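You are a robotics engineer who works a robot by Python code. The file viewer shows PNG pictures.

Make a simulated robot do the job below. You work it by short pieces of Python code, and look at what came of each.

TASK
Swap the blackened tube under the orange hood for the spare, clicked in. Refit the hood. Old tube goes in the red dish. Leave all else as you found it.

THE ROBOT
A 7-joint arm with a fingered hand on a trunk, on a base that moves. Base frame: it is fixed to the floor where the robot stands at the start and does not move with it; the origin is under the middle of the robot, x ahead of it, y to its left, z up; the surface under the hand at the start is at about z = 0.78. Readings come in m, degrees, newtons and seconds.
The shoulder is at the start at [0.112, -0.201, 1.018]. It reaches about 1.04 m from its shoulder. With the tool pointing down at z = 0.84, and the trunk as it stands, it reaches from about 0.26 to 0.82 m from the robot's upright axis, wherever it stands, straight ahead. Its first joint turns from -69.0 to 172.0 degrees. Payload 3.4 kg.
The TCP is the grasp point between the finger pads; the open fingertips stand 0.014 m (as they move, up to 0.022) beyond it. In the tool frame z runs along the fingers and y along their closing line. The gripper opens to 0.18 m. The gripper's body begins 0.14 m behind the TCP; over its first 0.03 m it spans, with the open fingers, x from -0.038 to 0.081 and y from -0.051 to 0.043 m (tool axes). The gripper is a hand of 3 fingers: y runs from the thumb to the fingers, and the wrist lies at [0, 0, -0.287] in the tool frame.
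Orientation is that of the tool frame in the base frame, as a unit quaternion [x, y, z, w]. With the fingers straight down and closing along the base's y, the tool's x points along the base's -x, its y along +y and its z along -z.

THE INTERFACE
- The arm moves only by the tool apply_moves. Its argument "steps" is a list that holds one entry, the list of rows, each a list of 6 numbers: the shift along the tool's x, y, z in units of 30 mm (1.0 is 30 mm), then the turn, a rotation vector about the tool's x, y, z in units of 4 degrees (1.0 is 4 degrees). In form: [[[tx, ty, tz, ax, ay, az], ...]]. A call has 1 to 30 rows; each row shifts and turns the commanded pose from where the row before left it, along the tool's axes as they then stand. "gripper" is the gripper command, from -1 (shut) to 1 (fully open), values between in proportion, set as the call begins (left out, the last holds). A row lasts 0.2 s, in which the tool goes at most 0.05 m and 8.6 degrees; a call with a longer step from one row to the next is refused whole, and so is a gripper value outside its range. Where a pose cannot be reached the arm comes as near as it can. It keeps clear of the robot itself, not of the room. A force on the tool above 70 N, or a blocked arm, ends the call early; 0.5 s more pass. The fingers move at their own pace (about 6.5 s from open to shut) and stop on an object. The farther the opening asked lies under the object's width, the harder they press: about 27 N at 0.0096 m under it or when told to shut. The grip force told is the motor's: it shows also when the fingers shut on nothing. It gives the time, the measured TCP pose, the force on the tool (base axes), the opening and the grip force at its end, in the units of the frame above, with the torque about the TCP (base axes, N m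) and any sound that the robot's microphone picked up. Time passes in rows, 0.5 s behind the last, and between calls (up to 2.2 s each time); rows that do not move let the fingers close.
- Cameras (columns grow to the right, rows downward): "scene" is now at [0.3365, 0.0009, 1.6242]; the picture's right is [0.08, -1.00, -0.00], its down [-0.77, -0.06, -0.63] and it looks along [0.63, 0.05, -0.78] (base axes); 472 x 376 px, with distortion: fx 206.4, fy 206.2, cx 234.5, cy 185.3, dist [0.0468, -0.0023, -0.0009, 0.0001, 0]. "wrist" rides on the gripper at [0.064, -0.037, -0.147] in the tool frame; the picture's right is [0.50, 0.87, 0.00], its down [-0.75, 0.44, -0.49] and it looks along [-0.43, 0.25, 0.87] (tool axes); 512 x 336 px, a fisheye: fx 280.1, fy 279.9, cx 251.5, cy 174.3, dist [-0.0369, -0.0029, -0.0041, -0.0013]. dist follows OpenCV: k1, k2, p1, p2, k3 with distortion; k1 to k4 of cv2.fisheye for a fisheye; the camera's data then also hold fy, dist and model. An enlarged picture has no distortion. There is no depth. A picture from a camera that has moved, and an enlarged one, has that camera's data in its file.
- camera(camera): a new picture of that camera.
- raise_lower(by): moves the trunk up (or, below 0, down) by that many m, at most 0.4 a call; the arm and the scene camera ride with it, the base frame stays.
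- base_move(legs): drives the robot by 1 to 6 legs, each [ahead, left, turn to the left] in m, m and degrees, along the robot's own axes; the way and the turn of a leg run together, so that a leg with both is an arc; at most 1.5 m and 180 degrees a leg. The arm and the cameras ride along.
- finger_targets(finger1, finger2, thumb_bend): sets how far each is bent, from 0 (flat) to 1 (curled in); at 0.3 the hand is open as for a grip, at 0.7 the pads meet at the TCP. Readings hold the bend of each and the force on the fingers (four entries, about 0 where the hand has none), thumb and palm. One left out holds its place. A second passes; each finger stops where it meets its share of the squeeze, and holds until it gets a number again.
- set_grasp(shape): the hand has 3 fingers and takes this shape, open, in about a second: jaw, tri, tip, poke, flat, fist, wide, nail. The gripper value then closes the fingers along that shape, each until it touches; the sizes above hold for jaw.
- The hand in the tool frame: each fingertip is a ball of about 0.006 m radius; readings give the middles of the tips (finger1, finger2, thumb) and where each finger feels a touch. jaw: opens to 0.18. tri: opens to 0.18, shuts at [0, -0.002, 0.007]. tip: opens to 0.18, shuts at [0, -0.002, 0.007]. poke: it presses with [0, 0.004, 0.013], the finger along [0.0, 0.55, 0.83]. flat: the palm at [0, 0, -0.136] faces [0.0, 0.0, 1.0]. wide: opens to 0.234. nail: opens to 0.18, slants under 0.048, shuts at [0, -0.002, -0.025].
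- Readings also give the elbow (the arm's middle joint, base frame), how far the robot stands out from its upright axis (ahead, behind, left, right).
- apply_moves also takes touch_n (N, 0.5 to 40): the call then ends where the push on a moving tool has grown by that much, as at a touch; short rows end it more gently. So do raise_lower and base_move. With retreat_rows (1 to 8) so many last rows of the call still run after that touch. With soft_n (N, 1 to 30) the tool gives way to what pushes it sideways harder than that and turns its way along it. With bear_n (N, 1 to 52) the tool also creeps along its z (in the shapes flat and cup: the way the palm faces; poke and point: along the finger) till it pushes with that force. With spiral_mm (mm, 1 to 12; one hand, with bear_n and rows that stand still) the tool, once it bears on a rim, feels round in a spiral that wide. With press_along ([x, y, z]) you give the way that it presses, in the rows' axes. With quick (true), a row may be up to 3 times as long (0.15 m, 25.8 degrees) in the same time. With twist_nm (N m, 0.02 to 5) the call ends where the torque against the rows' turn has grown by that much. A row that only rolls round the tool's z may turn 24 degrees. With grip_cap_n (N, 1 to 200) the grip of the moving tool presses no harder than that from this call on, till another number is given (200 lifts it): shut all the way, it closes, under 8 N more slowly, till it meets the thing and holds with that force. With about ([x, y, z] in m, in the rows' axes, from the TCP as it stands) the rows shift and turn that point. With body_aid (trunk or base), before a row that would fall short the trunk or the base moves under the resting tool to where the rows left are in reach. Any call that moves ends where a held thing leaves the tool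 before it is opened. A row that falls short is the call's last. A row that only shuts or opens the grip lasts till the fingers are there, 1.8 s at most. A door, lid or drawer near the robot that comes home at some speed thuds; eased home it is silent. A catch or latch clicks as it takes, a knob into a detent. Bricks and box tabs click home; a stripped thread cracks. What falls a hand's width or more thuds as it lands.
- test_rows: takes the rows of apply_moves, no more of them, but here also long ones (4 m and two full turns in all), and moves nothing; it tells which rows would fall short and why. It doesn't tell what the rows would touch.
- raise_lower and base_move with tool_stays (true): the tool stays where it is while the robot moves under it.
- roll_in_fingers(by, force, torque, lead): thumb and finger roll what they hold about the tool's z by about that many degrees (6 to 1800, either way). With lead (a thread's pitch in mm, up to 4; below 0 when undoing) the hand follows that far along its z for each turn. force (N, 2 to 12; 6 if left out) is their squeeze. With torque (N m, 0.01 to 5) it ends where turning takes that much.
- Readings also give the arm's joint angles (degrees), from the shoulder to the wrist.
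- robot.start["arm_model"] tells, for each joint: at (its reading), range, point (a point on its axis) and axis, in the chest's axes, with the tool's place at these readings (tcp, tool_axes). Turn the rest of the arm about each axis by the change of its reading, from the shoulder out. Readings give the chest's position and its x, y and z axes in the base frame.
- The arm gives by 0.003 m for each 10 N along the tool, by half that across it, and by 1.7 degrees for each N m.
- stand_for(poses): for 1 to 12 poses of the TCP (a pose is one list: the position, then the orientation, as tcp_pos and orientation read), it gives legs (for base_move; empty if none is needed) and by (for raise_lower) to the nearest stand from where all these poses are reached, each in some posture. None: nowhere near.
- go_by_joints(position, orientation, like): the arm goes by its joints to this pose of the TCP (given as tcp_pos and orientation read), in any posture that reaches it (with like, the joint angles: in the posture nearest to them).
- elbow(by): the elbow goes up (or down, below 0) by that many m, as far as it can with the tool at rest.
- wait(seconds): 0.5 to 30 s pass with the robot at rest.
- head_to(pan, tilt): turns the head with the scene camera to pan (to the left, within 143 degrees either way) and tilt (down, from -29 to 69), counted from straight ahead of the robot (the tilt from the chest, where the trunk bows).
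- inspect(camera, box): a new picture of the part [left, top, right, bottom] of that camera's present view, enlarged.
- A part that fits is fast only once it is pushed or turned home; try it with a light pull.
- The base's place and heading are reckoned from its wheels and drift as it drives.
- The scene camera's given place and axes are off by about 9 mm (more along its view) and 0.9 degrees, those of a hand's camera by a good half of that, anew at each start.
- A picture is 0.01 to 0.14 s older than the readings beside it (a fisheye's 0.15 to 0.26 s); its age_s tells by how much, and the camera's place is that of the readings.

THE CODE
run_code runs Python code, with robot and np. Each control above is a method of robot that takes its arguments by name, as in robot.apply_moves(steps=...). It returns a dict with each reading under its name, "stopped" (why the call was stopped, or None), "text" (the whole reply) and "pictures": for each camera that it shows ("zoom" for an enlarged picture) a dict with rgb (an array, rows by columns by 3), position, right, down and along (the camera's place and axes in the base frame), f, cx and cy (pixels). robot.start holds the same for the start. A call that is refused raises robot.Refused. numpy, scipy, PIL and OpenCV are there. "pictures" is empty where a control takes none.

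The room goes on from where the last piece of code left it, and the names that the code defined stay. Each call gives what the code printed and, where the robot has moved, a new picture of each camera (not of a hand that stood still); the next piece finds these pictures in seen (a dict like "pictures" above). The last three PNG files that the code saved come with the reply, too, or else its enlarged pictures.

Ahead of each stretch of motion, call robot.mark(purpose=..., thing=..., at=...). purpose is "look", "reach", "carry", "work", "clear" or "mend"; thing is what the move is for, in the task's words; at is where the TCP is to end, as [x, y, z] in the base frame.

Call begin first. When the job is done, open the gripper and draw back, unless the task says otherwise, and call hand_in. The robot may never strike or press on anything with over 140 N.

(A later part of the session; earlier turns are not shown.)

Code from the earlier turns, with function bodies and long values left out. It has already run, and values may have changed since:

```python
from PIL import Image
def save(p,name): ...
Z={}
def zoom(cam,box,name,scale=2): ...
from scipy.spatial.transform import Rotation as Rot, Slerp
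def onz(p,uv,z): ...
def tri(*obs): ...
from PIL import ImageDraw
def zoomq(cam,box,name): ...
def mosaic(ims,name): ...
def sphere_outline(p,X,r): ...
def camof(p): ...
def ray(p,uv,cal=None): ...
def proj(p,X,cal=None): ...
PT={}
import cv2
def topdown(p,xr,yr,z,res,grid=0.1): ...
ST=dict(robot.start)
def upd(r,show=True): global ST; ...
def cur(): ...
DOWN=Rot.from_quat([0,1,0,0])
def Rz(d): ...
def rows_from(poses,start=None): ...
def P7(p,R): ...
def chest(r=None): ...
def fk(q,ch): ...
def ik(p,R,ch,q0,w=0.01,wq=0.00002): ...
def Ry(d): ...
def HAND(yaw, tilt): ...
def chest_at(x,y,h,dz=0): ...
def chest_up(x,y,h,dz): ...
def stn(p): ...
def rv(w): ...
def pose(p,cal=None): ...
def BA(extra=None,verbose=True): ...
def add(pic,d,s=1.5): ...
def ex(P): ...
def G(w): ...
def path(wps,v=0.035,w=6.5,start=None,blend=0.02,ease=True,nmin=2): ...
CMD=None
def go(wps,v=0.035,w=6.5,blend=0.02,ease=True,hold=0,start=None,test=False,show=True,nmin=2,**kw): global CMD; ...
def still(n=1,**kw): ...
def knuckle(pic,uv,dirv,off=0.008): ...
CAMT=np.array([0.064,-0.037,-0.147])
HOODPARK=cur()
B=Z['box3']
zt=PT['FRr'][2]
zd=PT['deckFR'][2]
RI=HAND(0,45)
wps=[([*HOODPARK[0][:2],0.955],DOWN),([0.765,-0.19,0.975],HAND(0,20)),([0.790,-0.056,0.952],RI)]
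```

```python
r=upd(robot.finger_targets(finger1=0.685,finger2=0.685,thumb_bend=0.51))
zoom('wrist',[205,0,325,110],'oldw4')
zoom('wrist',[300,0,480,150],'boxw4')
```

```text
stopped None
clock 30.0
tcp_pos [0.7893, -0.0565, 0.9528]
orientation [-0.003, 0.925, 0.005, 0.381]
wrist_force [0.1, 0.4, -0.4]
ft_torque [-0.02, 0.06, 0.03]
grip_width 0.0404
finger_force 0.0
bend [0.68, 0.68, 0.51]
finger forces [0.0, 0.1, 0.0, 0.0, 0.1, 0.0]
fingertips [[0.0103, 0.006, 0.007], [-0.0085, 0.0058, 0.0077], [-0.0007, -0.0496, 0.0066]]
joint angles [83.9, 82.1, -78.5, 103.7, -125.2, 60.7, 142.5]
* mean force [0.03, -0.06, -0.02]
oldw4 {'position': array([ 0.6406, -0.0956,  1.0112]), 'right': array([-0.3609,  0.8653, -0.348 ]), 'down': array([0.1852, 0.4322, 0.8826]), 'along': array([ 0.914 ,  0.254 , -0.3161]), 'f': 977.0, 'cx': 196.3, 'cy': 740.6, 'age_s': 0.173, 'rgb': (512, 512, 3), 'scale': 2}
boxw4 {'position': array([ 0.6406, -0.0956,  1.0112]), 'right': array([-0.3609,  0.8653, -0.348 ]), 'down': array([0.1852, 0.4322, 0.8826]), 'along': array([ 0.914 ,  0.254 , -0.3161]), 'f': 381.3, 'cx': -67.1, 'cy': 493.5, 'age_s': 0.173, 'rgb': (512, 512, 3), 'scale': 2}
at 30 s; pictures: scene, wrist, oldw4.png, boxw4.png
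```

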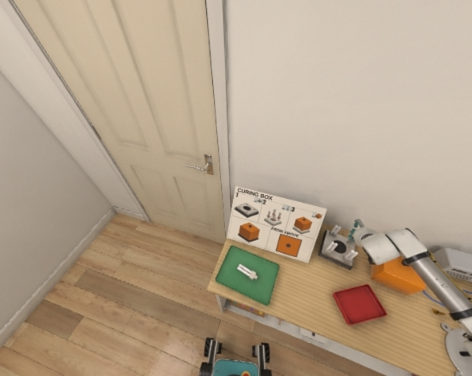

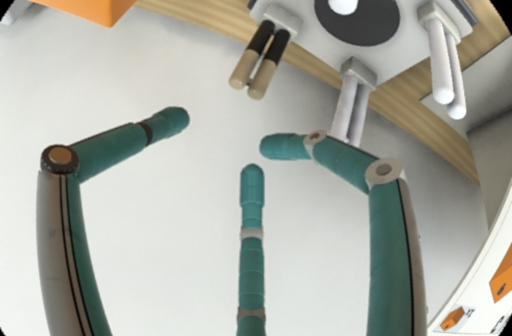

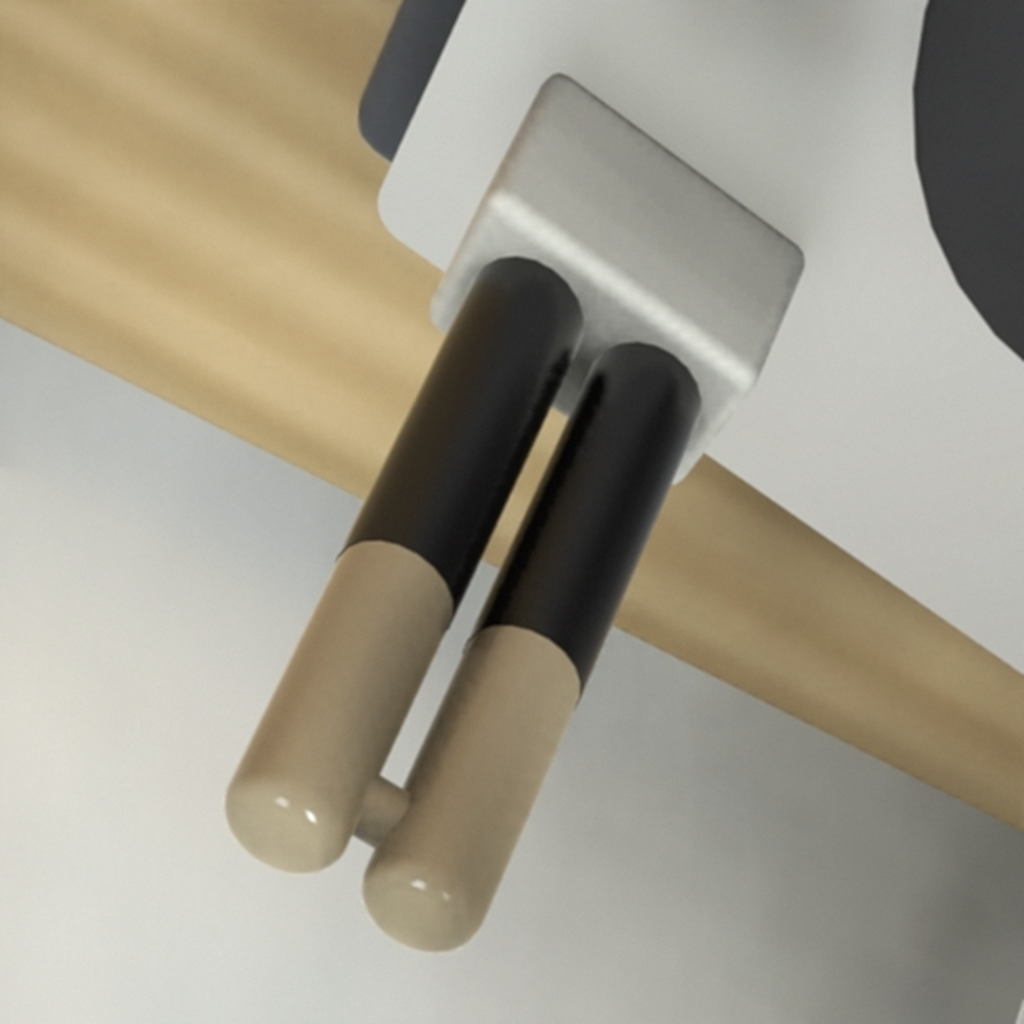

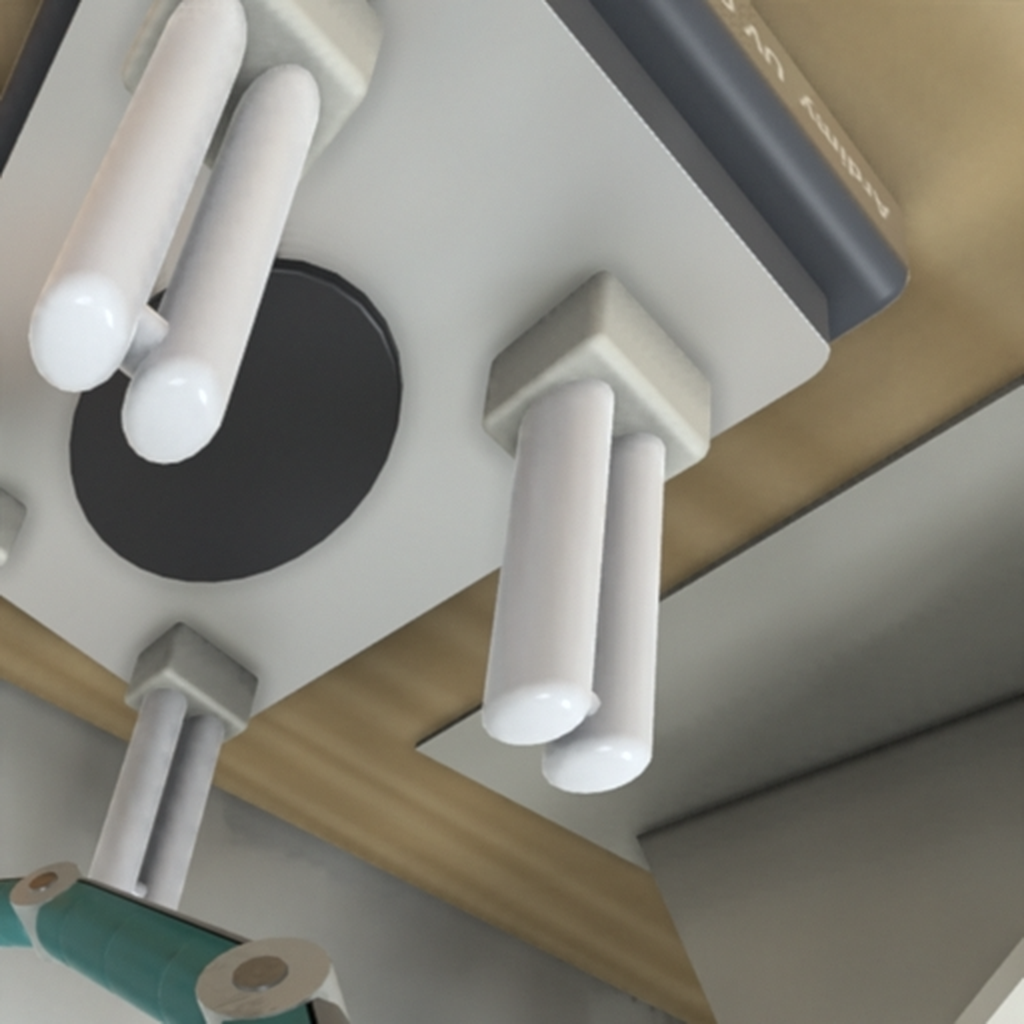

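```python
add('boxw4',{'FRr':(79,338,3),'FRl':(172,414,3),'FLr':(535,715,3),'FLl':(596,766,3),'deckFL':(828,353,4)})
add('oldw4',{'BRr':(287,822,4),'BRl':(421,902,4)})
add('box3',{'BRl':(618,191,2),'BRr':(663,209,2)})
BA(ex,verbose=['FRr','FRl','FLr','FLl','deckFR','deckFL','BRr','BRl','knob'])
def rbox(c,hs,r):
    S_=np.array([[np.cos(a)*np.cos(b),np.sin(a)*np.cos(b),np.sin(b)] for a in np.linspace(0,2*np.pi,24,endpoint=False) for b in np.linspace(-np.pi/2,np.pi/2,13)])
    return np.concatenate([np.array(c)+np.array([i,j,k])*(np.array(hs)-r)+r*S_ for i in(-1,1) for j in(-1,1) for k in(-1,1)])
def rcyl(y,R,z0,z1,r):
    prof=[(R,z0)]+[(R-r+r*np.cos(t),z1-r+r*np.sin(t)) for t in np.linspace(0,np.pi/2,7)]
    return np.array([[q*np.cos(a),y+q*np.sin(a),z] for q,z in prof for a in np.linspace(0,2*np.pi,36,endpoint=False)])
TD=dict(t=0.009,w=0.016,l=0.020,L=0.088,pl=0.012,pw=0.007,pt=0.004)
def tube_parts(D=None):
    D=D or TD
    return [rbox([0,0,D['l']/2],[D['t'],D['w'],D['l']/2],0.002),rcyl(-.007,.006,D['l'],D['L'],.003),rcyl(.007,.006,D['l'],D['L'],.003),rbox([0,0,-D['pl']/2],[D['pt'],D['pw'],D['pl']/2],0.0008)]
def hull(p,X):
    uv=proj(p,X);return uv[cv2.convexHull(uv.astype(np.float32),returnPoints=False)[:,0]]
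def getim(p):
    im=Image.fromarray(p['rgb']);s=p['scale'];return im.resize((im.width*s,im.height*s),Image.LANCZOS)
def overlay(p,poses,name,D=None,extra=[]):
    im=getim(p);d=ImageDraw.Draw(im)
    for t,R in poses:
        for X in tube_parts(D):
            h=hull(p,t+R.apply(X));d.line([tuple(a) for a in h]+[tuple(h[0])],fill=(255,0,0))
    for X in extra:
        h=hull(p,X);d.line([tuple(a) for a in h]+[tuple(h[0])],fill=(0,0,255))
    im.save(name);return im
c=(PT['BRr']+PT['BRl'])/2;I=Rot.identity()
overlay(Z['oldw4'],[(np.array([c[0],c[1],0.8195]),I)],'o1.png')
c2=(PT['FLr']+PT['FLl'])/2
overlay(Z['boxw4'],[(np.array([c2[0],c2[1],0.8195]),I)],'o2.png');
```

```text
cost 23.101852272489346 [-0.0042 -0.0033  0.0162  0.0178  0.0006 -0.0039] [ 0.0004 -0.0014  0.0025 -0.0097 -0.0027 -0.0075] [-0.0014 -0.0044 -0.0018] sd [0.002  0.0024 0.0016 0.0032 0.0021 0.0022 0.0006 0.0006 0.0006 0.0022
 0.002  0.0017 0.0007 0.0015 0.002 ]
knob [ 0.7505 -0.035   0.9424] [0.0007 0.0006 0.0009] [[0.4, -0.1], [-0.3, -1.3], [-0.5, -0.1], [1.9, -0.0], [1.0, 0.6]]
FRr [ 0.7029 -0.0838  0.9051] [0.0007 0.0007 0.0007] [[0.2, 0.5], [-0.1, -0.4], [0.1, 0.7]]
FRl [ 0.7029 -0.0695  0.9049] [0.0007 0.0007 0.0007] [[-0.3, -0.2], [0.2, -0.1], [-0.4, -0.2]]
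FLr [0.7029 0.0003 0.9052] [0.0007 0.0008 0.0007] [[0.1, -0.5], [0.2, -1.2], [-0.2, 0.7]]
FLl [0.7029 0.0147 0.9052] [0.0007 0.0008 0.0007] [[-0.0, -0.5], [0.3, -0.4], [-0.2, -0.2]]
deckFR [ 0.685  -0.1023  0.8186] [0.001  0.001  0.0014] [[-0.0, 0.1], [-0.0, 0.1]]
deckFL [0.6841 0.0315 0.8173] [0.0008 0.0011 0.0013] [[-0.4, 1.9], [1.0, -2.8], [-1.1, 2.0]]
BRr [ 0.7985 -0.0842  0.9053] [0.0016 0.0007 0.0013] [[0.1, -0.0], [0.1, -0.0]]
BRl [ 0.7988 -0.0699  0.9051] [0.0015 0.0007 0.0012] [[0.4, -0.1], [0.3, -0.2]]
at 30 s; pictures: o1.png, o2.png
```

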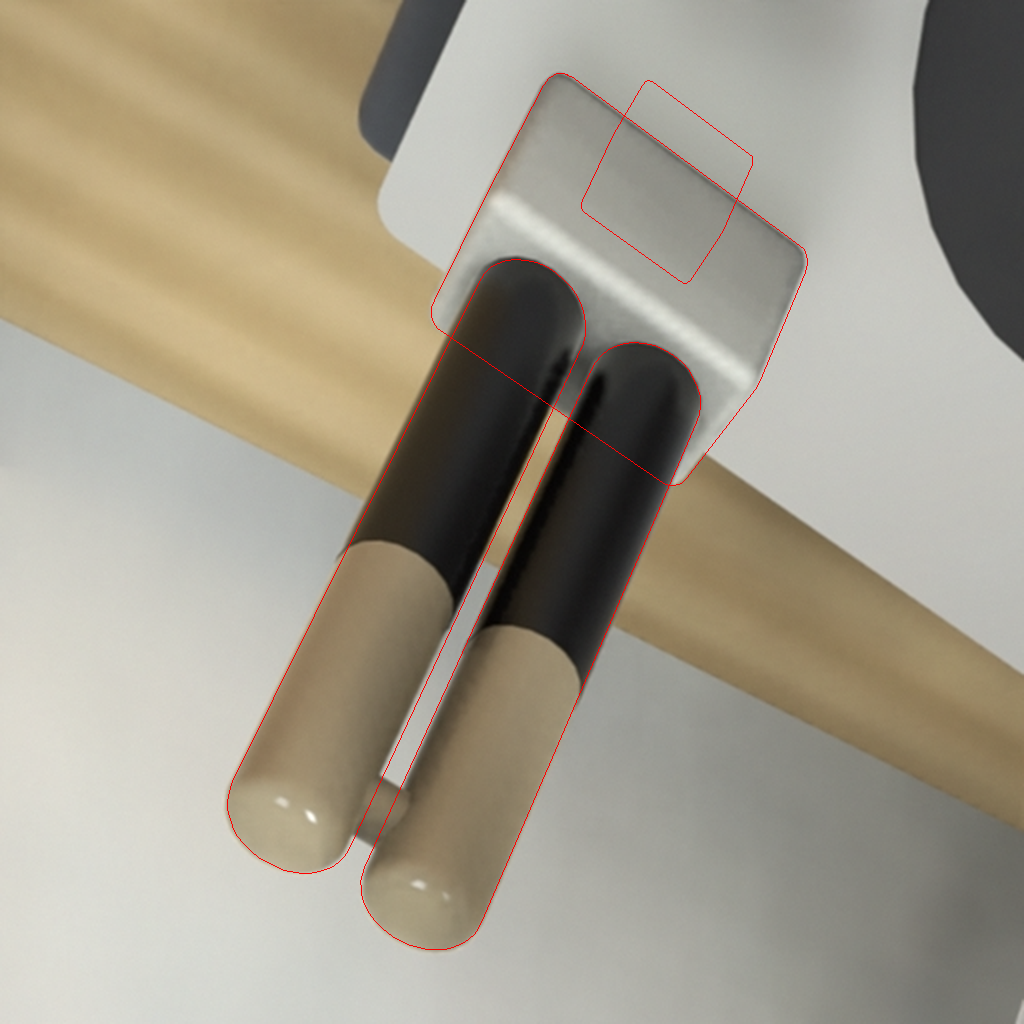

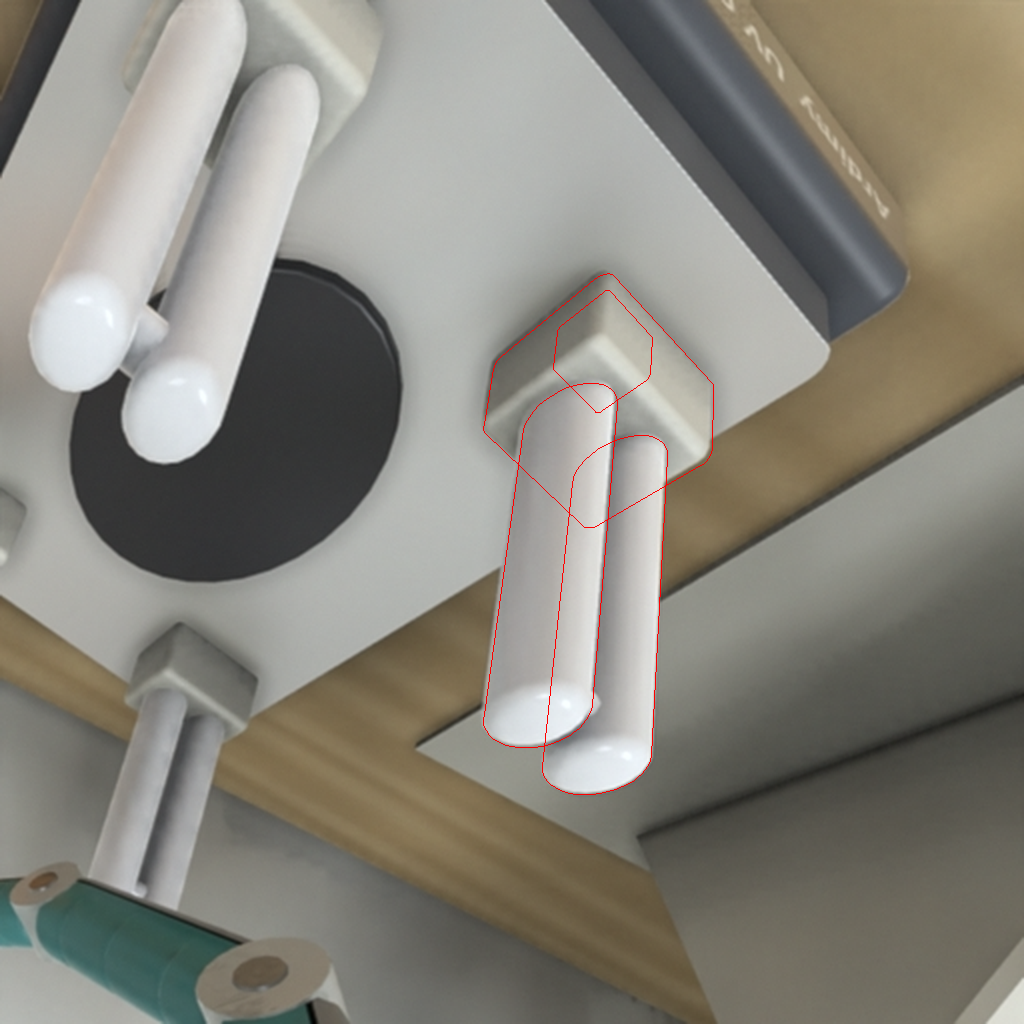

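```python
def tcp_from_cam(p):
    M=Rot.from_matrix(np.array([p['right'],p['down'],p['along']]).T)
    R=M*CAMR.inv();return np.array(p['position'])-R.apply(CAMT),R
ang=np.radians(29.5);c30,s30=np.cos(np.radians(30)),0.5
CAMR=Rot.from_matrix(np.array([[s30,c30,0],[-c30*np.cos(ang),s30*np.cos(ang),-np.sin(ang)],[-c30*np.sin(ang),s30*np.sin(ang),np.cos(ang)]]).T)
print(CAMR.as_matrix().T)
p=zoomq('wrist',[20,90,440,336],'fing4')
t,R=tcp_from_cam(p);print(t,R.as_quat(),ST['tcp_pos'],ST['orientation'])
for k in ['hoodw','hoodw1','knobw2','knobw3','boxw3']: t_,R_=tcp_from_cam(Z[k]);print(k,t_,R_.as_quat())
def planeview(p,dirv,res=0.0003):
    t,R=tcp_from_cam(p);rs=np.arange(-0.01,0.11,res);zs=np.arange(-0.15,0.03,res)
    G_=zs[:,None,None]*np.array([0,0,1.])+rs[None,:,None]*np.array(dirv)
    X=t+R.apply(G_.reshape(-1,3));uv=proj(p,X).reshape(len(zs),len(rs),2).astype(np.float32)
    im=Image.fromarray(cv2.remap(p['rgb'],uv[...,0],uv[...,1],cv2.INTER_CUBIC));d=ImageDraw.Draw(im,'RGBA')
    for r_ in np.arange(0,0.11,0.01): d.line([((r_+.01)/res,0),((r_+.01)/res,im.height)],fill=(255,0,0,80));d.text(((r_+.01)/res+1,0),f'{r_*1000:.0f}',fill=(255,0,0))
    for z in np.arange(-0.14,0.03,0.01): d.line([(0,(z+.15)/res),(im.width,(z+.15)/res)],fill=(255,0,0,80));d.text((0,(z+.15)/res),f'{z*1000:.0f}',fill=(255,0,0))
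    return im
mosaic([planeview(p,[0,-1,0]),planeview(p,[.866,.5,0])],'pv.png')
```

```text
[[ 0.5     0.866   0.    ]
 [-0.7538  0.4352 -0.4924]
 [-0.4265  0.2462  0.8704]]
[ 0.7893 -0.0573  0.9521] [-0.0023  0.9246  0.0036  0.3809] [0.7893, -0.0565, 0.9528] [-0.003, 0.925, 0.005, 0.381]
hoodw [ 0.4876 -0.0947  0.992 ] [-0.0001  1.      0.0002 -0.0002]
hoodw1 [ 0.487  -0.1006  0.9906] [ 0.0004  1.      0.0022 -0.0028]
knobw2 [ 0.7508 -0.035   0.9854] [ 0.0009  1.      0.0008 -0.0007]
knobw3 [ 0.7495 -0.0353  0.943 ] [ 0.0009  1.      0.0006 -0.0002]
boxw3 [ 0.7526 -0.2671  0.9199] [-0.0009  1.     -0.0013  0.0009]
at 30 s; pictures: pv.png
```

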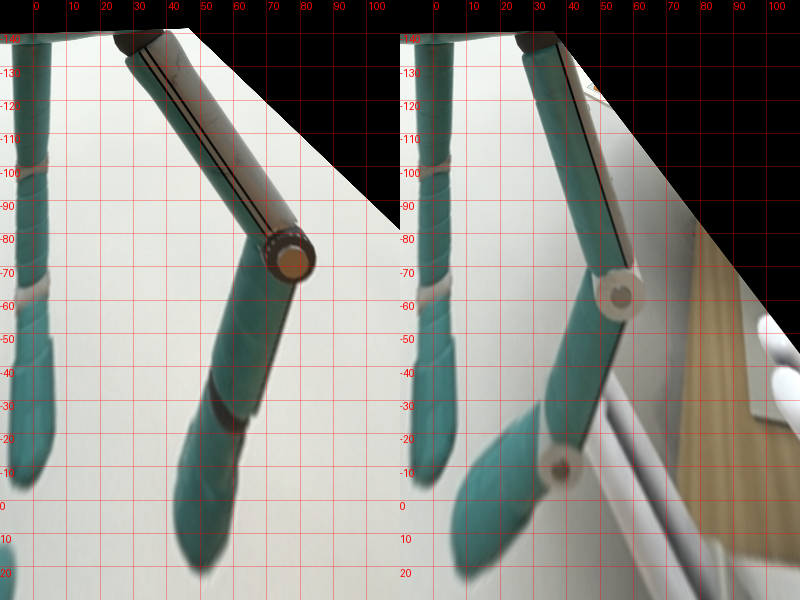

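```python
RI=HAND(-0.1,48)
OLD0=np.array([0.7987,-0.0770,0.8195])
def camcur():
    p=robot.camera(camera='wrist')['pictures']['wrist'];return tcp_from_cam(p)
def mixcur():
    a,A=camcur();b,B=cur();return (a+b)/2,Rot.concatenate([A,B]).mean()
r=go([([0.7917,-0.0565,0.915],RI),([0.7917,-0.0565,0.848],RI)],v=0.018,start=mixcur(),blend=0.01,grip_cap_n=8)
print(camcur()[0],camcur()[1].as_quat())
def ball(c,r=0.006): return rbox(c,[r,r,r],r)
def tips(p):
    t,R=tcp_from_cam(p);return [t+R.apply(x) for x in ST['fingertips']]
p=zoom('wrist',[160,65,310,215],'oldw5');overlay(p,[(OLD0,I)],'o1.png',extra=[ball(c) for c in tips(p)]);
```

```text
stopped None
clock 32.1
tcp_pos [0.7916, -0.0587, 0.8481]
orientation [0.002, 0.914, -0.002, 0.407]
wrist_force [-1.0, 0.8, 0.5]
ft_torque [-0.01, -0.02, 0.02]
grip_width 0.0404
finger_force 0.1
bend [0.68, 0.68, 0.51]
finger forces [0.1, 0.1, 0.1, 0.0, 0.0, 0.0]
fingertips [[0.0103, 0.006, 0.007], [-0.0093, 0.0047, 0.0081], [-0.0007, -0.0496, 0.0066]]
joint angles [77.9, 79.2, -87.3, 102.9, -141.2, 50.9, 158.2]
* joints allow a turn about the tool's z of [10.0, -350.0]
rows 8 err mm [-0.1 -2.2  0.1] deg [-0.12 -0.01 -0.2 ]
[ 0.7923 -0.0583  0.8482] [ 0.0017  0.9138 -0.0014  0.4062]
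oldw5 {'position': array([ 0.6401, -0.0946,  0.8992]), 'right': array([-0.3314,  0.867 , -0.3722]), 'down': array([0.1414, 0.4357, 0.889 ]), 'along': array([ 0.9328,  0.242 , -0.2669]), 'f': 871.0, 'cx': 315.3, 'cy': 378.0, 'age_s': 0.175, 'rgb': (512, 512, 3), 'scale': 2}
at 32 s; pictures: scene, wrist, oldw5.png, o1.png
```

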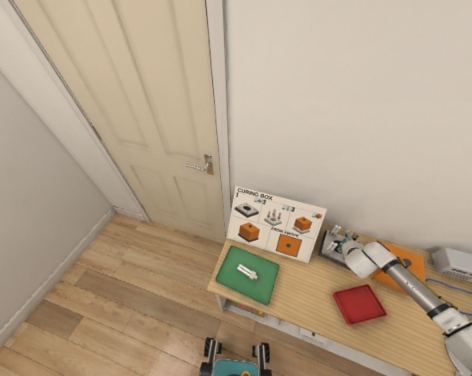

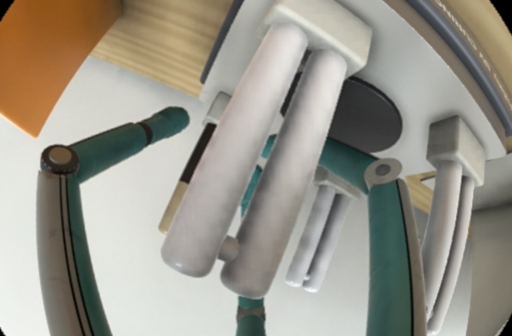

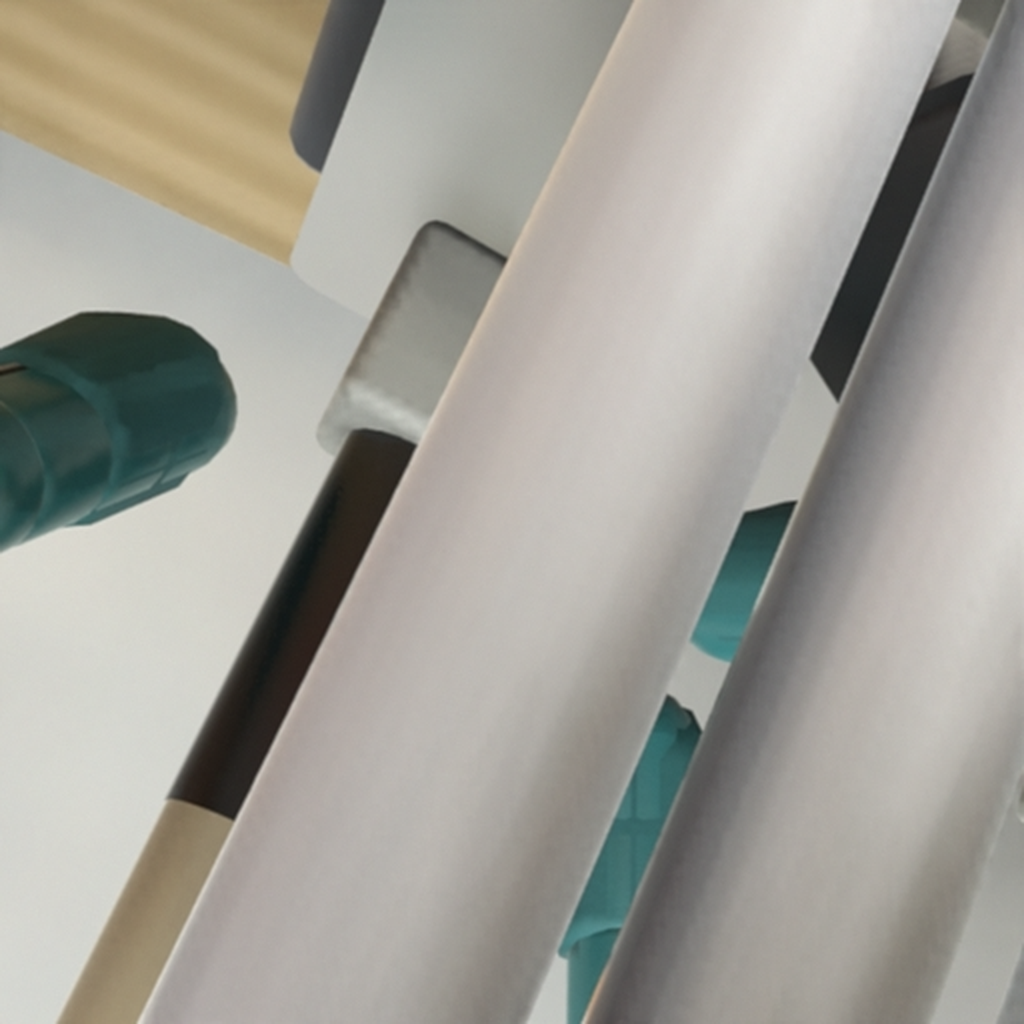

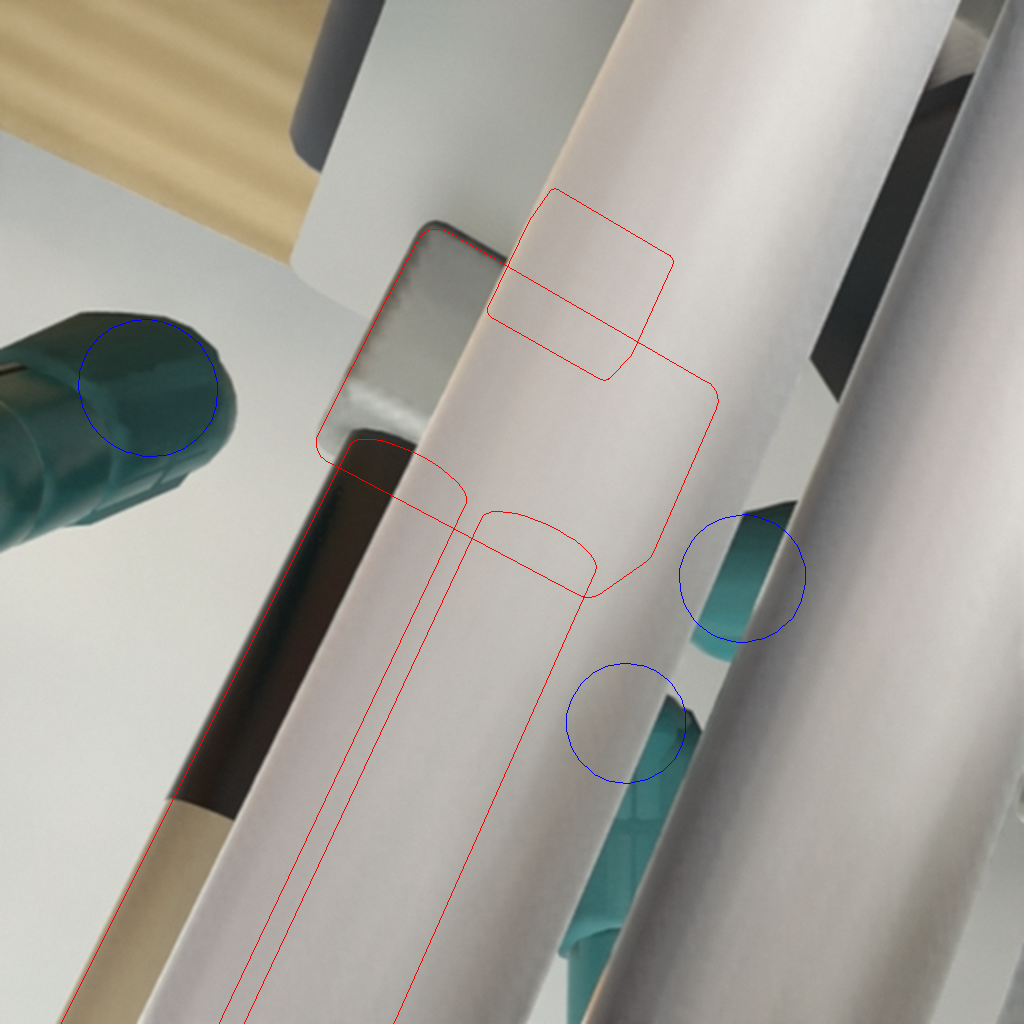

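```python
zoomq('wrist',[130,0,410,310],'ref5')
OLD0[2]=0.8188
r=upd(robot.finger_targets(finger1=0.696,finger2=0.696,thumb_bend=0.53))
def intube(org=None,R0_=None):
    org=OLD0 if org is None else org;R0_=R0_ or I
    t,R=mixcur()
    print('tips in tube frame mm',[np.round(R0_.inv().apply(t+R.apply(x)-org)*1000,1).tolist() for x in ST['fingertips']])
intube()
```

```text
stopped None
clock 33.0
tcp_pos [0.7922, -0.0585, 0.8468]
orientation [0.002, 0.914, -0.002, 0.407]
wrist_force [-0.1, 0.9, 0.0]
ft_torque [-0.02, 0.04, 0.01]
grip_width 0.0355
finger_force 0.1
bend [0.69, 0.69, 0.53]
finger forces [0.0, 0.0, 0.1, 0.0, 0.0, 0.0]
fingertips [[0.0074, 0.0049, 0.0065], [-0.0077, 0.0037, 0.0076], [-0.0001, -0.0448, 0.0072]]
joint angles [77.8, 79.2, -87.3, 102.9, -141.2, 50.8, 158.2]
* mean force [-0.03, 0.18, -0.1]
tips in tube frame mm [[-6.6, 23.3, 18.6], [4.3, 22.1, 29.0], [-1.3, -26.4, 23.7]]
at 33 s; pictures: scene, wrist, 097_zoom.png
```

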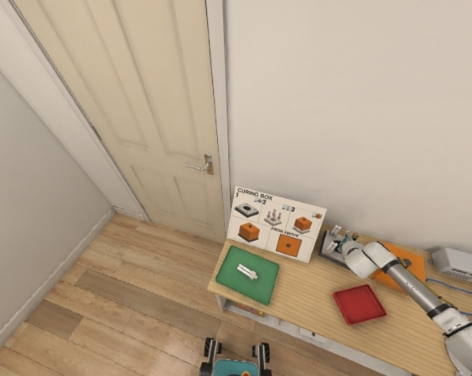

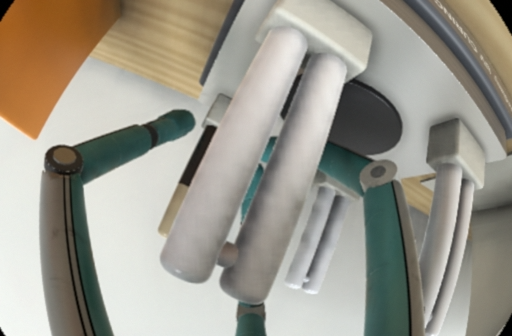

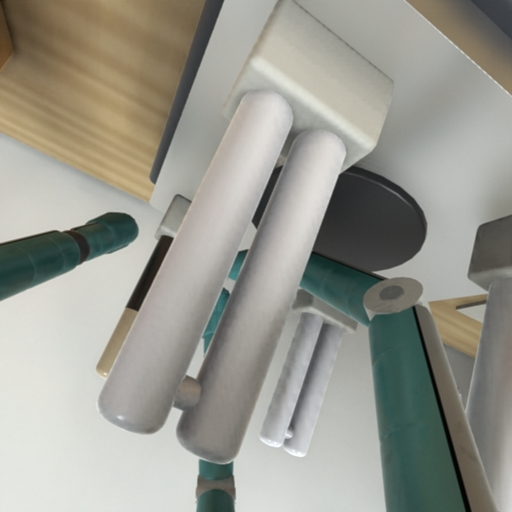

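```python
def rel(d,dR=None,**kw):
    s=CMD
    return go([(s[0]+np.array(d),(dR*s[1]) if dR is not None else s[1])],start=s,**kw)
r=rel([0,-0.0005,-0.0118],v=0.004,touch_n=3)
intube()
if not r['stopped']:
    r=upd(robot.finger_targets(finger1=0.70,finger2=0.70,thumb_bend=0.62));intube()
p=zoom('wrist',[160,65,310,215],'oldw6');overlay(p,[(OLD0,I)],'oldw6.png',extra=[ball(c) for c in tips(p)]);
```

```text
stopped None
clock 34.7
tcp_pos [0.7924, -0.0569, 0.8364]
orientation [0.001, 0.914, -0.001, 0.406]
wrist_force [-0.6, 0.6, 2.9]
ft_torque [0.03, 0.1, -0.02]
grip_width 0.0349
finger_force 1.9
bend [0.69, 0.69, 0.53]
finger forces [2.8, 0.0, 0.0, 0.1, 0.0, 0.1]
fingertips [[0.0062, 0.0036, 0.0077], [-0.0077, 0.0037, 0.0076], [-0.0001, -0.0448, 0.0072]]
joint angles [76.7, 78.6, -87.5, 102.2, -142.3, 49.9, 159.2]
* touch [[0.0343, 0.0183, -0.0147], None, None]
* joints allow a turn about the tool's z of [10.0, -350.0]
rows 5 err mm [0.7 0.1 0.2] deg [-0.06  0.1  -0.05]
tips in tube frame mm [[-5.1, 23.5, 7.5], [4.2, 23.6, 17.9], [-1.3, -24.9, 12.6]]
stopped None
clock 36.0
tcp_pos [0.7932, -0.0611, 0.8359]
orientation [0.002, 0.914, -0.002, 0.406]
wrist_force [0.2, -2.4, 3.3]
ft_torque [0.01, 0.07, -0.04]
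grip_width 0.0277
finger_force 2.9
bend [0.7, 0.7, 0.56]
finger forces [3.4, 0.1, 0.1, 0.1, 3.4, 0.0]
fingertips [[0.0056, 0.0027, 0.0059], [-0.006, 0.0041, 0.007], [-0.0003, -0.0396, 0.0076]]
joint angles [76.7, 78.6, -87.5, 102.1, -142.4, 50.1, 159.3]
* mean force [0.02, -1.49, 2.6]
* touch [[0.0347, 0.0177, -0.0157], None, [0.0001, -0.0334, 0.0082]]
tips in tube frame mm [[-5.6, 19.2, 9.2], [3.0, 20.6, 17.0], [-0.6, -23.1, 12.5]]
oldw6 {'position': array([ 0.6396, -0.0957,  0.8874]), 'right': array([-0.3298,  0.8672, -0.3732]), 'down': array([0.1424, 0.4365, 0.8884]), 'along': array([ 0.9333,  0.2398, -0.2675]), 'f': 871.0, 'cx': 315.3, 'cy': 378.0, 'age_s': 0.18, 'rgb': (512, 512, 3), 'scale': 2}
at 36 s; pictures: scene, wrist, oldw6.png
```

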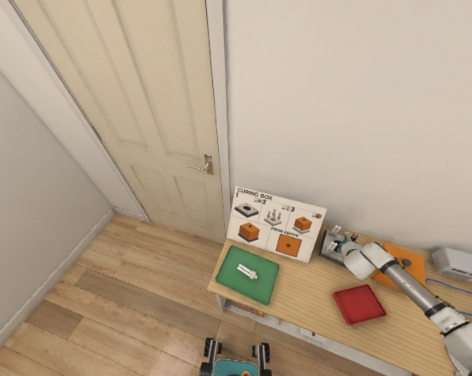

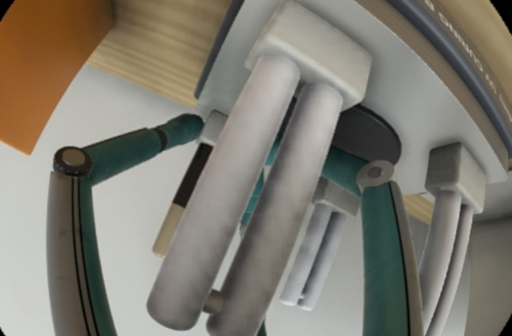

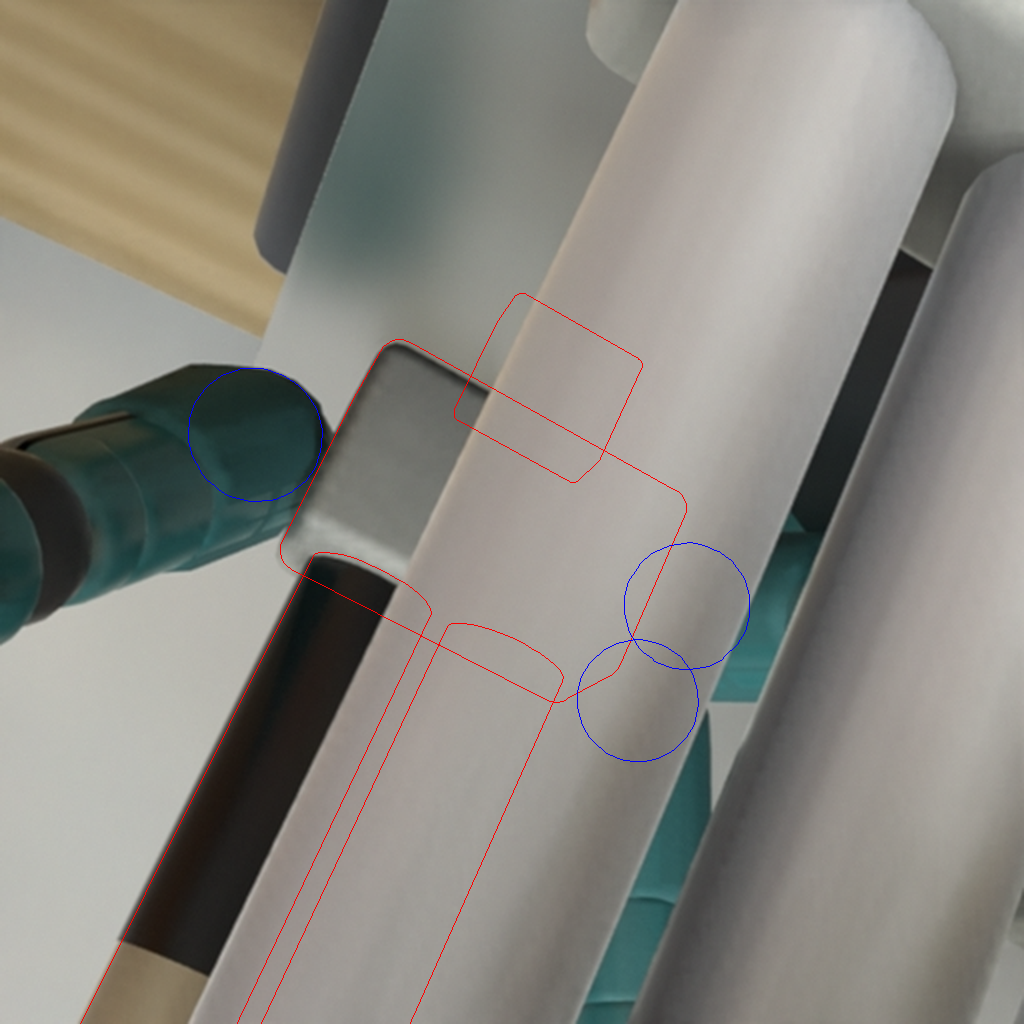

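```python
GC=np.array([0,0,0.007])
RI=HAND(-0.1,45)
c=CMD[0]+CMD[1].apply(GC)+[-0.0004,-0.0012,0.0]
r=go([(c-RI.apply(GC),RI)],start=CMD,ease=False,hold=2,grip_cap_n=15);intube()
```

```text
stopped stopped in row 3: the held thing left the tool; the commanded pose is now the measured one
clock 36.8
tcp_pos [0.793, -0.0614, 0.8359]
orientation [0.002, 0.922, -0.002, 0.387]
wrist_force [0.9, -2.2, 1.4]
ft_torque [-0.08, 0.0, -0.01]
grip_width 0.0278
finger_force 1.7
bend [0.7, 0.7, 0.56]
finger forces [0.8, 0.5, 0.0, 0.1, 3.1, 0.0]
fingertips [[0.0066, 0.0037, 0.0079], [-0.0059, 0.0035, 0.008], [-0.0003, -0.0396, 0.0076]]
joint angles [77.5, 78.3, -87.3, 100.5, -138.1, 50.7, 155.6]
* touch [[0.0044, 0.0003, 0.0076], [-0.0027, 0.0009, 0.008], [0.0002, -0.0343, 0.0079]]
* joints allow a turn about the tool's z of [20.0, -340.0]
* stopped in row 3 the held thing left the tool; the commanded pose is now the measured one
rows 4 err mm [ 1.4 -3.2 -0.6] deg [-0.12 -0.54 -0.2 ]
tips in tube frame mm [[-5.1, 19.3, 7.3], [3.7, 19.1, 16.1], [-0.8, -24.0, 12.5]]
at 37 s; pictures: scene, wrist
```

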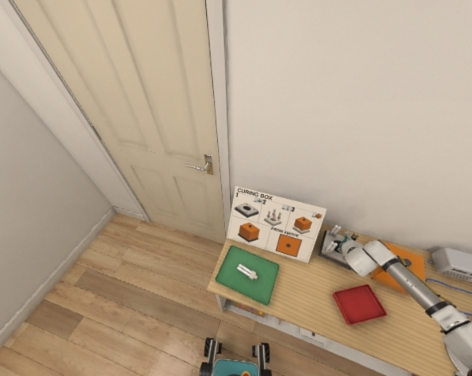

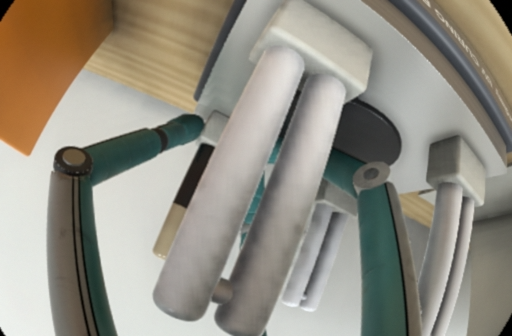

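```python
CMD=mixcur()
r=upd(robot.finger_targets(finger1=0.70,finger2=0.70,thumb_bend=0.64));intube()
```

```text
stopped None
clock 37.8
tcp_pos [0.7916, -0.06, 0.8372]
orientation [0.003, 0.923, -0.003, 0.386]
wrist_force [-1.4, -2.6, 0.2]
ft_torque [-0.06, 0.04, -0.01]
grip_width 0.0261
finger_force 6.0
bend [0.7, 0.7, 0.58]
finger forces [2.8, 2.7, 0.0, 0.1, 6.6, 0.0]
fingertips [[0.0043, 0.003, 0.0086], [-0.0062, 0.0026, 0.0073], [0.0002, -0.0374, 0.0091]]
joint angles [77.5, 78.4, -87.2, 100.6, -137.9, 50.8, 155.4]
* mean force [-0.06, -2.53, 1.17]
* touch [[0.0039, -0.0012, 0.0091], [-0.0046, -0.0013, 0.0071], [-0.0003, -0.0344, 0.0091]]
tips in tube frame mm [[-4.3, 19.9, 8.9], [2.2, 19.5, 17.3], [-1.4, -20.5, 11.6]]
at 38 s; pictures: scene, wrist
```

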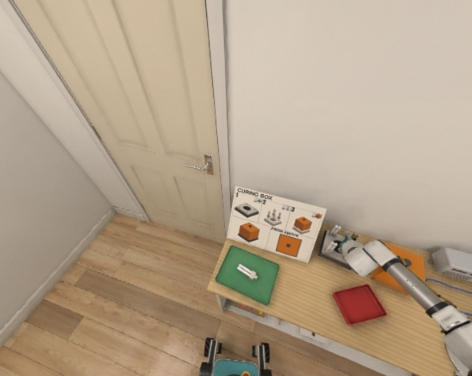

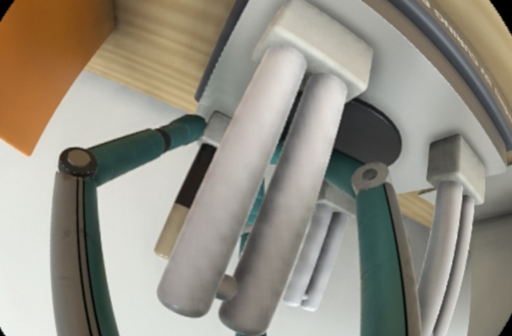

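```python
r=rel([0,-0.0007,0],ease=False,nmin=1,grip_cap_n=200,show=False);print(r['stopped'],r['finger forces'],r['wrist_force'])
r=upd(robot.finger_targets(finger1=0.70,finger2=0.70,thumb_bend=0.66));intube()
p=zoom('wrist',[160,65,310,215],'oldw7');overlay(p,[(OLD0,I)],'oldw7.png',extra=[ball(c) for c in tips(p)]);
```

```text
rows 1 err mm [-0.6  0.5  0.6] deg [ 0.13  0.04 -0.1 ]
None [2.2, 2.7, 0.1, 0.0, 6.4, 0.0] [-0.6, -2.6, 1.5]
stopped None
clock 39.7
tcp_pos [0.7916, -0.0614, 0.8365]
orientation [0.003, 0.922, -0.004, 0.387]
wrist_force [0.0, -1.9, 1.0]
ft_torque [-0.12, 0.01, -0.06]
grip_width 0.025
finger_force 13.0
bend [0.7, 0.7, 0.6]
finger forces [6.3, 6.1, 0.1, 0.1, 13.7, 0.1]
fingertips [[0.006, 0.0035, 0.0079], [-0.0063, 0.003, 0.0066], [0.0005, -0.0363, 0.0109]]
joint angles [77.5, 78.4, -87.2, 100.7, -138.1, 50.9, 155.5]
* mean force [-0.6, -3.54, 1.6]
* touch [[0.0052, -0.001, 0.0083], [-0.0063, -0.0012, 0.0074], [-0.0001, -0.0334, 0.01]]
tips in tube frame mm [[-5.7, 18.8, 7.4], [1.9, 18.3, 17.0], [-0.1, -21.0, 9.4]]
oldw7 {'position': array([ 0.6413, -0.0969,  0.8931]), 'right': array([-0.3417,  0.8672, -0.3623]), 'down': array([0.1815, 0.4391, 0.8799]), 'along': array([ 0.9221,  0.2349, -0.3074]), 'f': 871.0, 'cx': 315.3, 'cy': 378.0, 'age_s': 0.168, 'rgb': (512, 512, 3), 'scale': 2}
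at 40 s; pictures: scene, wrist, oldw7.png
```

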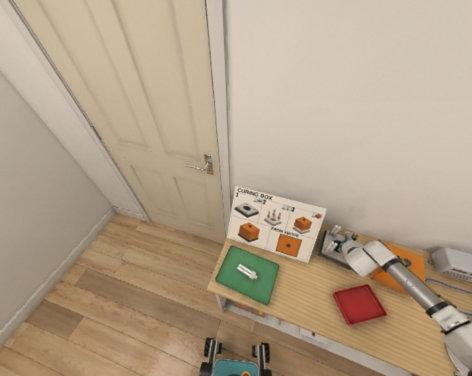

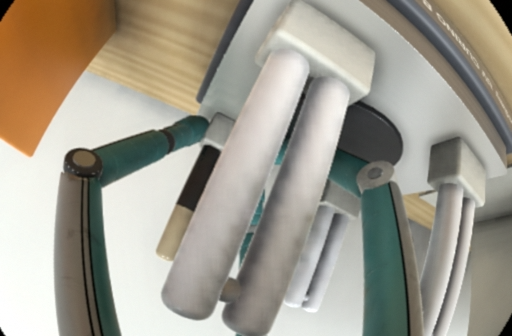

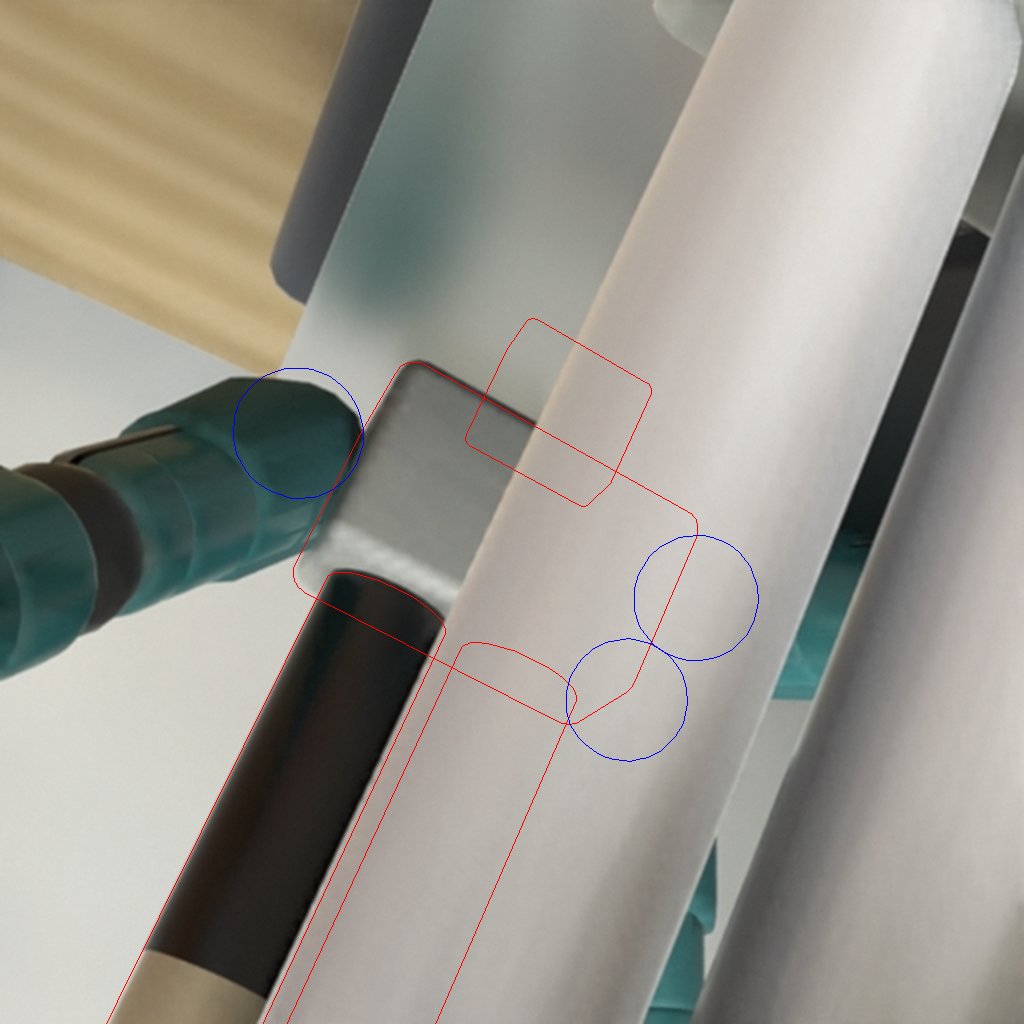

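```python
zoomq('wrist',[130,0,410,336],'ref7');SEAT=mixcur();SEATJ=ST['joint angles'];print(SEAT[0],SEAT[1].as_quat())
robot.mark(purpose="work",thing="blackened tube",at=[0.7916,-0.061,0.862])
r=rel([0,0,0.025],v=0.003,touch_n=22);intube();print(r['text'])
p=zoom('wrist',[160,65,310,215],'oldw8')
```

```text
[ 0.7915 -0.0616  0.836 ] [-0.0032 -0.9221  0.0045 -0.3869]
stopped None
clock 42.2
tcp_pos [0.7923, -0.0605, 0.8603]
orientation [0.003, 0.922, -0.002, 0.387]
wrist_force [0.3, -1.0, -0.9]
ft_torque [0.0, -0.01, 0.0]
grip_width 0.025
finger_force 13.0
bend [0.71, 0.68, 0.6]
finger forces [6.4, 7.4, 0.1, 0.1, 13.4, 0.0]
fingertips [[0.0009, 0.0031, 0.007], [-0.0101, 0.002, 0.0075], [-0.0002, -0.0373, 0.0101]]
joint angles [78.9, 79.5, -85.6, 101.5, -135.2, 52.4, 152.6]
* touch [[0.0019, 0.0005, 0.0073], [-0.0086, -0.0018, 0.0086], [-0.0001, -0.0331, 0.0102]]
* joints allow a turn about the tool's z of [20.0, -330.0]
* heard pop
rows 11 err mm [-0.2  1.5 -1. ] deg [0.09 0.04 0.  ]
tips in tube frame mm [[-1.5, 19.6, 36.0], [6.5, 18.5, 43.5], [1.2, -20.8, 34.7]]
clock: 42.2
tcp_pos: [0.7923, -0.0605, 0.8603]
orientation: [0.003, 0.922, -0.002, 0.387]
wrist_force: [0.3, -1.0, -0.9]
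ft_torque: [0.0, -0.01, 0.0]
grip_width: 0.025
finger_force: 13.0
shape: fingers
bend: [0.71, 0.68, 0.6]
finger forces: [6.4, 7.4, 0.1, 0.1, 13.4, 0.0]
fingertips: [[0.0009, 0.0031, 0.007], [-0.0101, 0.002, 0.0075], [-0.0002, -0.0373, 0.0101]]
touch: [[0.0019, 0.0005, 0.0073], [-0.0086, -0.0018, 0.0086], [-0.0001, -0.0331, 0.0102]]
joint angles: [78.9, 79.5, -85.6, 101.5, -135.2, 52.4, 152.6]
elbow: [0.355, -0.3096, 1.1689]
joints allow a turn about the tool's z of: [20.0, -330.0]
trunk travel left (down, up): [-0.303, 0.24]
robot x, y, heading: [0.0033, 0.1639, 22.7]
stands out: [0.664, 0.281, 0.256, 0.649]
chest position: [0.0291, 0.1674, 1.1965]
chest axes: [[0.9193, 0.3868, -0.0721], [-0.3874, 0.9219, 0.0061], [0.0688, 0.0223, 0.9974]]
head pan, tilt: [4.6, 50.7]
heard: pop
oldw8 {'position': array([ 0.6434, -0.0962,  0.9181]), 'right': array([-0.3448,  0.8682, -0.3568]), 'down': array([0.1816, 0.4347, 0.8821]), 'along': array([ 0.9209,  0.2393, -0.3075]), 'f': 871.0, 'cx': 315.3, 'cy': 378.0, 'age_s': 0.187, 'rgb': (512, 512, 3), 'scale': 2}
at 42 s; pictures: scene, wrist, oldw8.png
```

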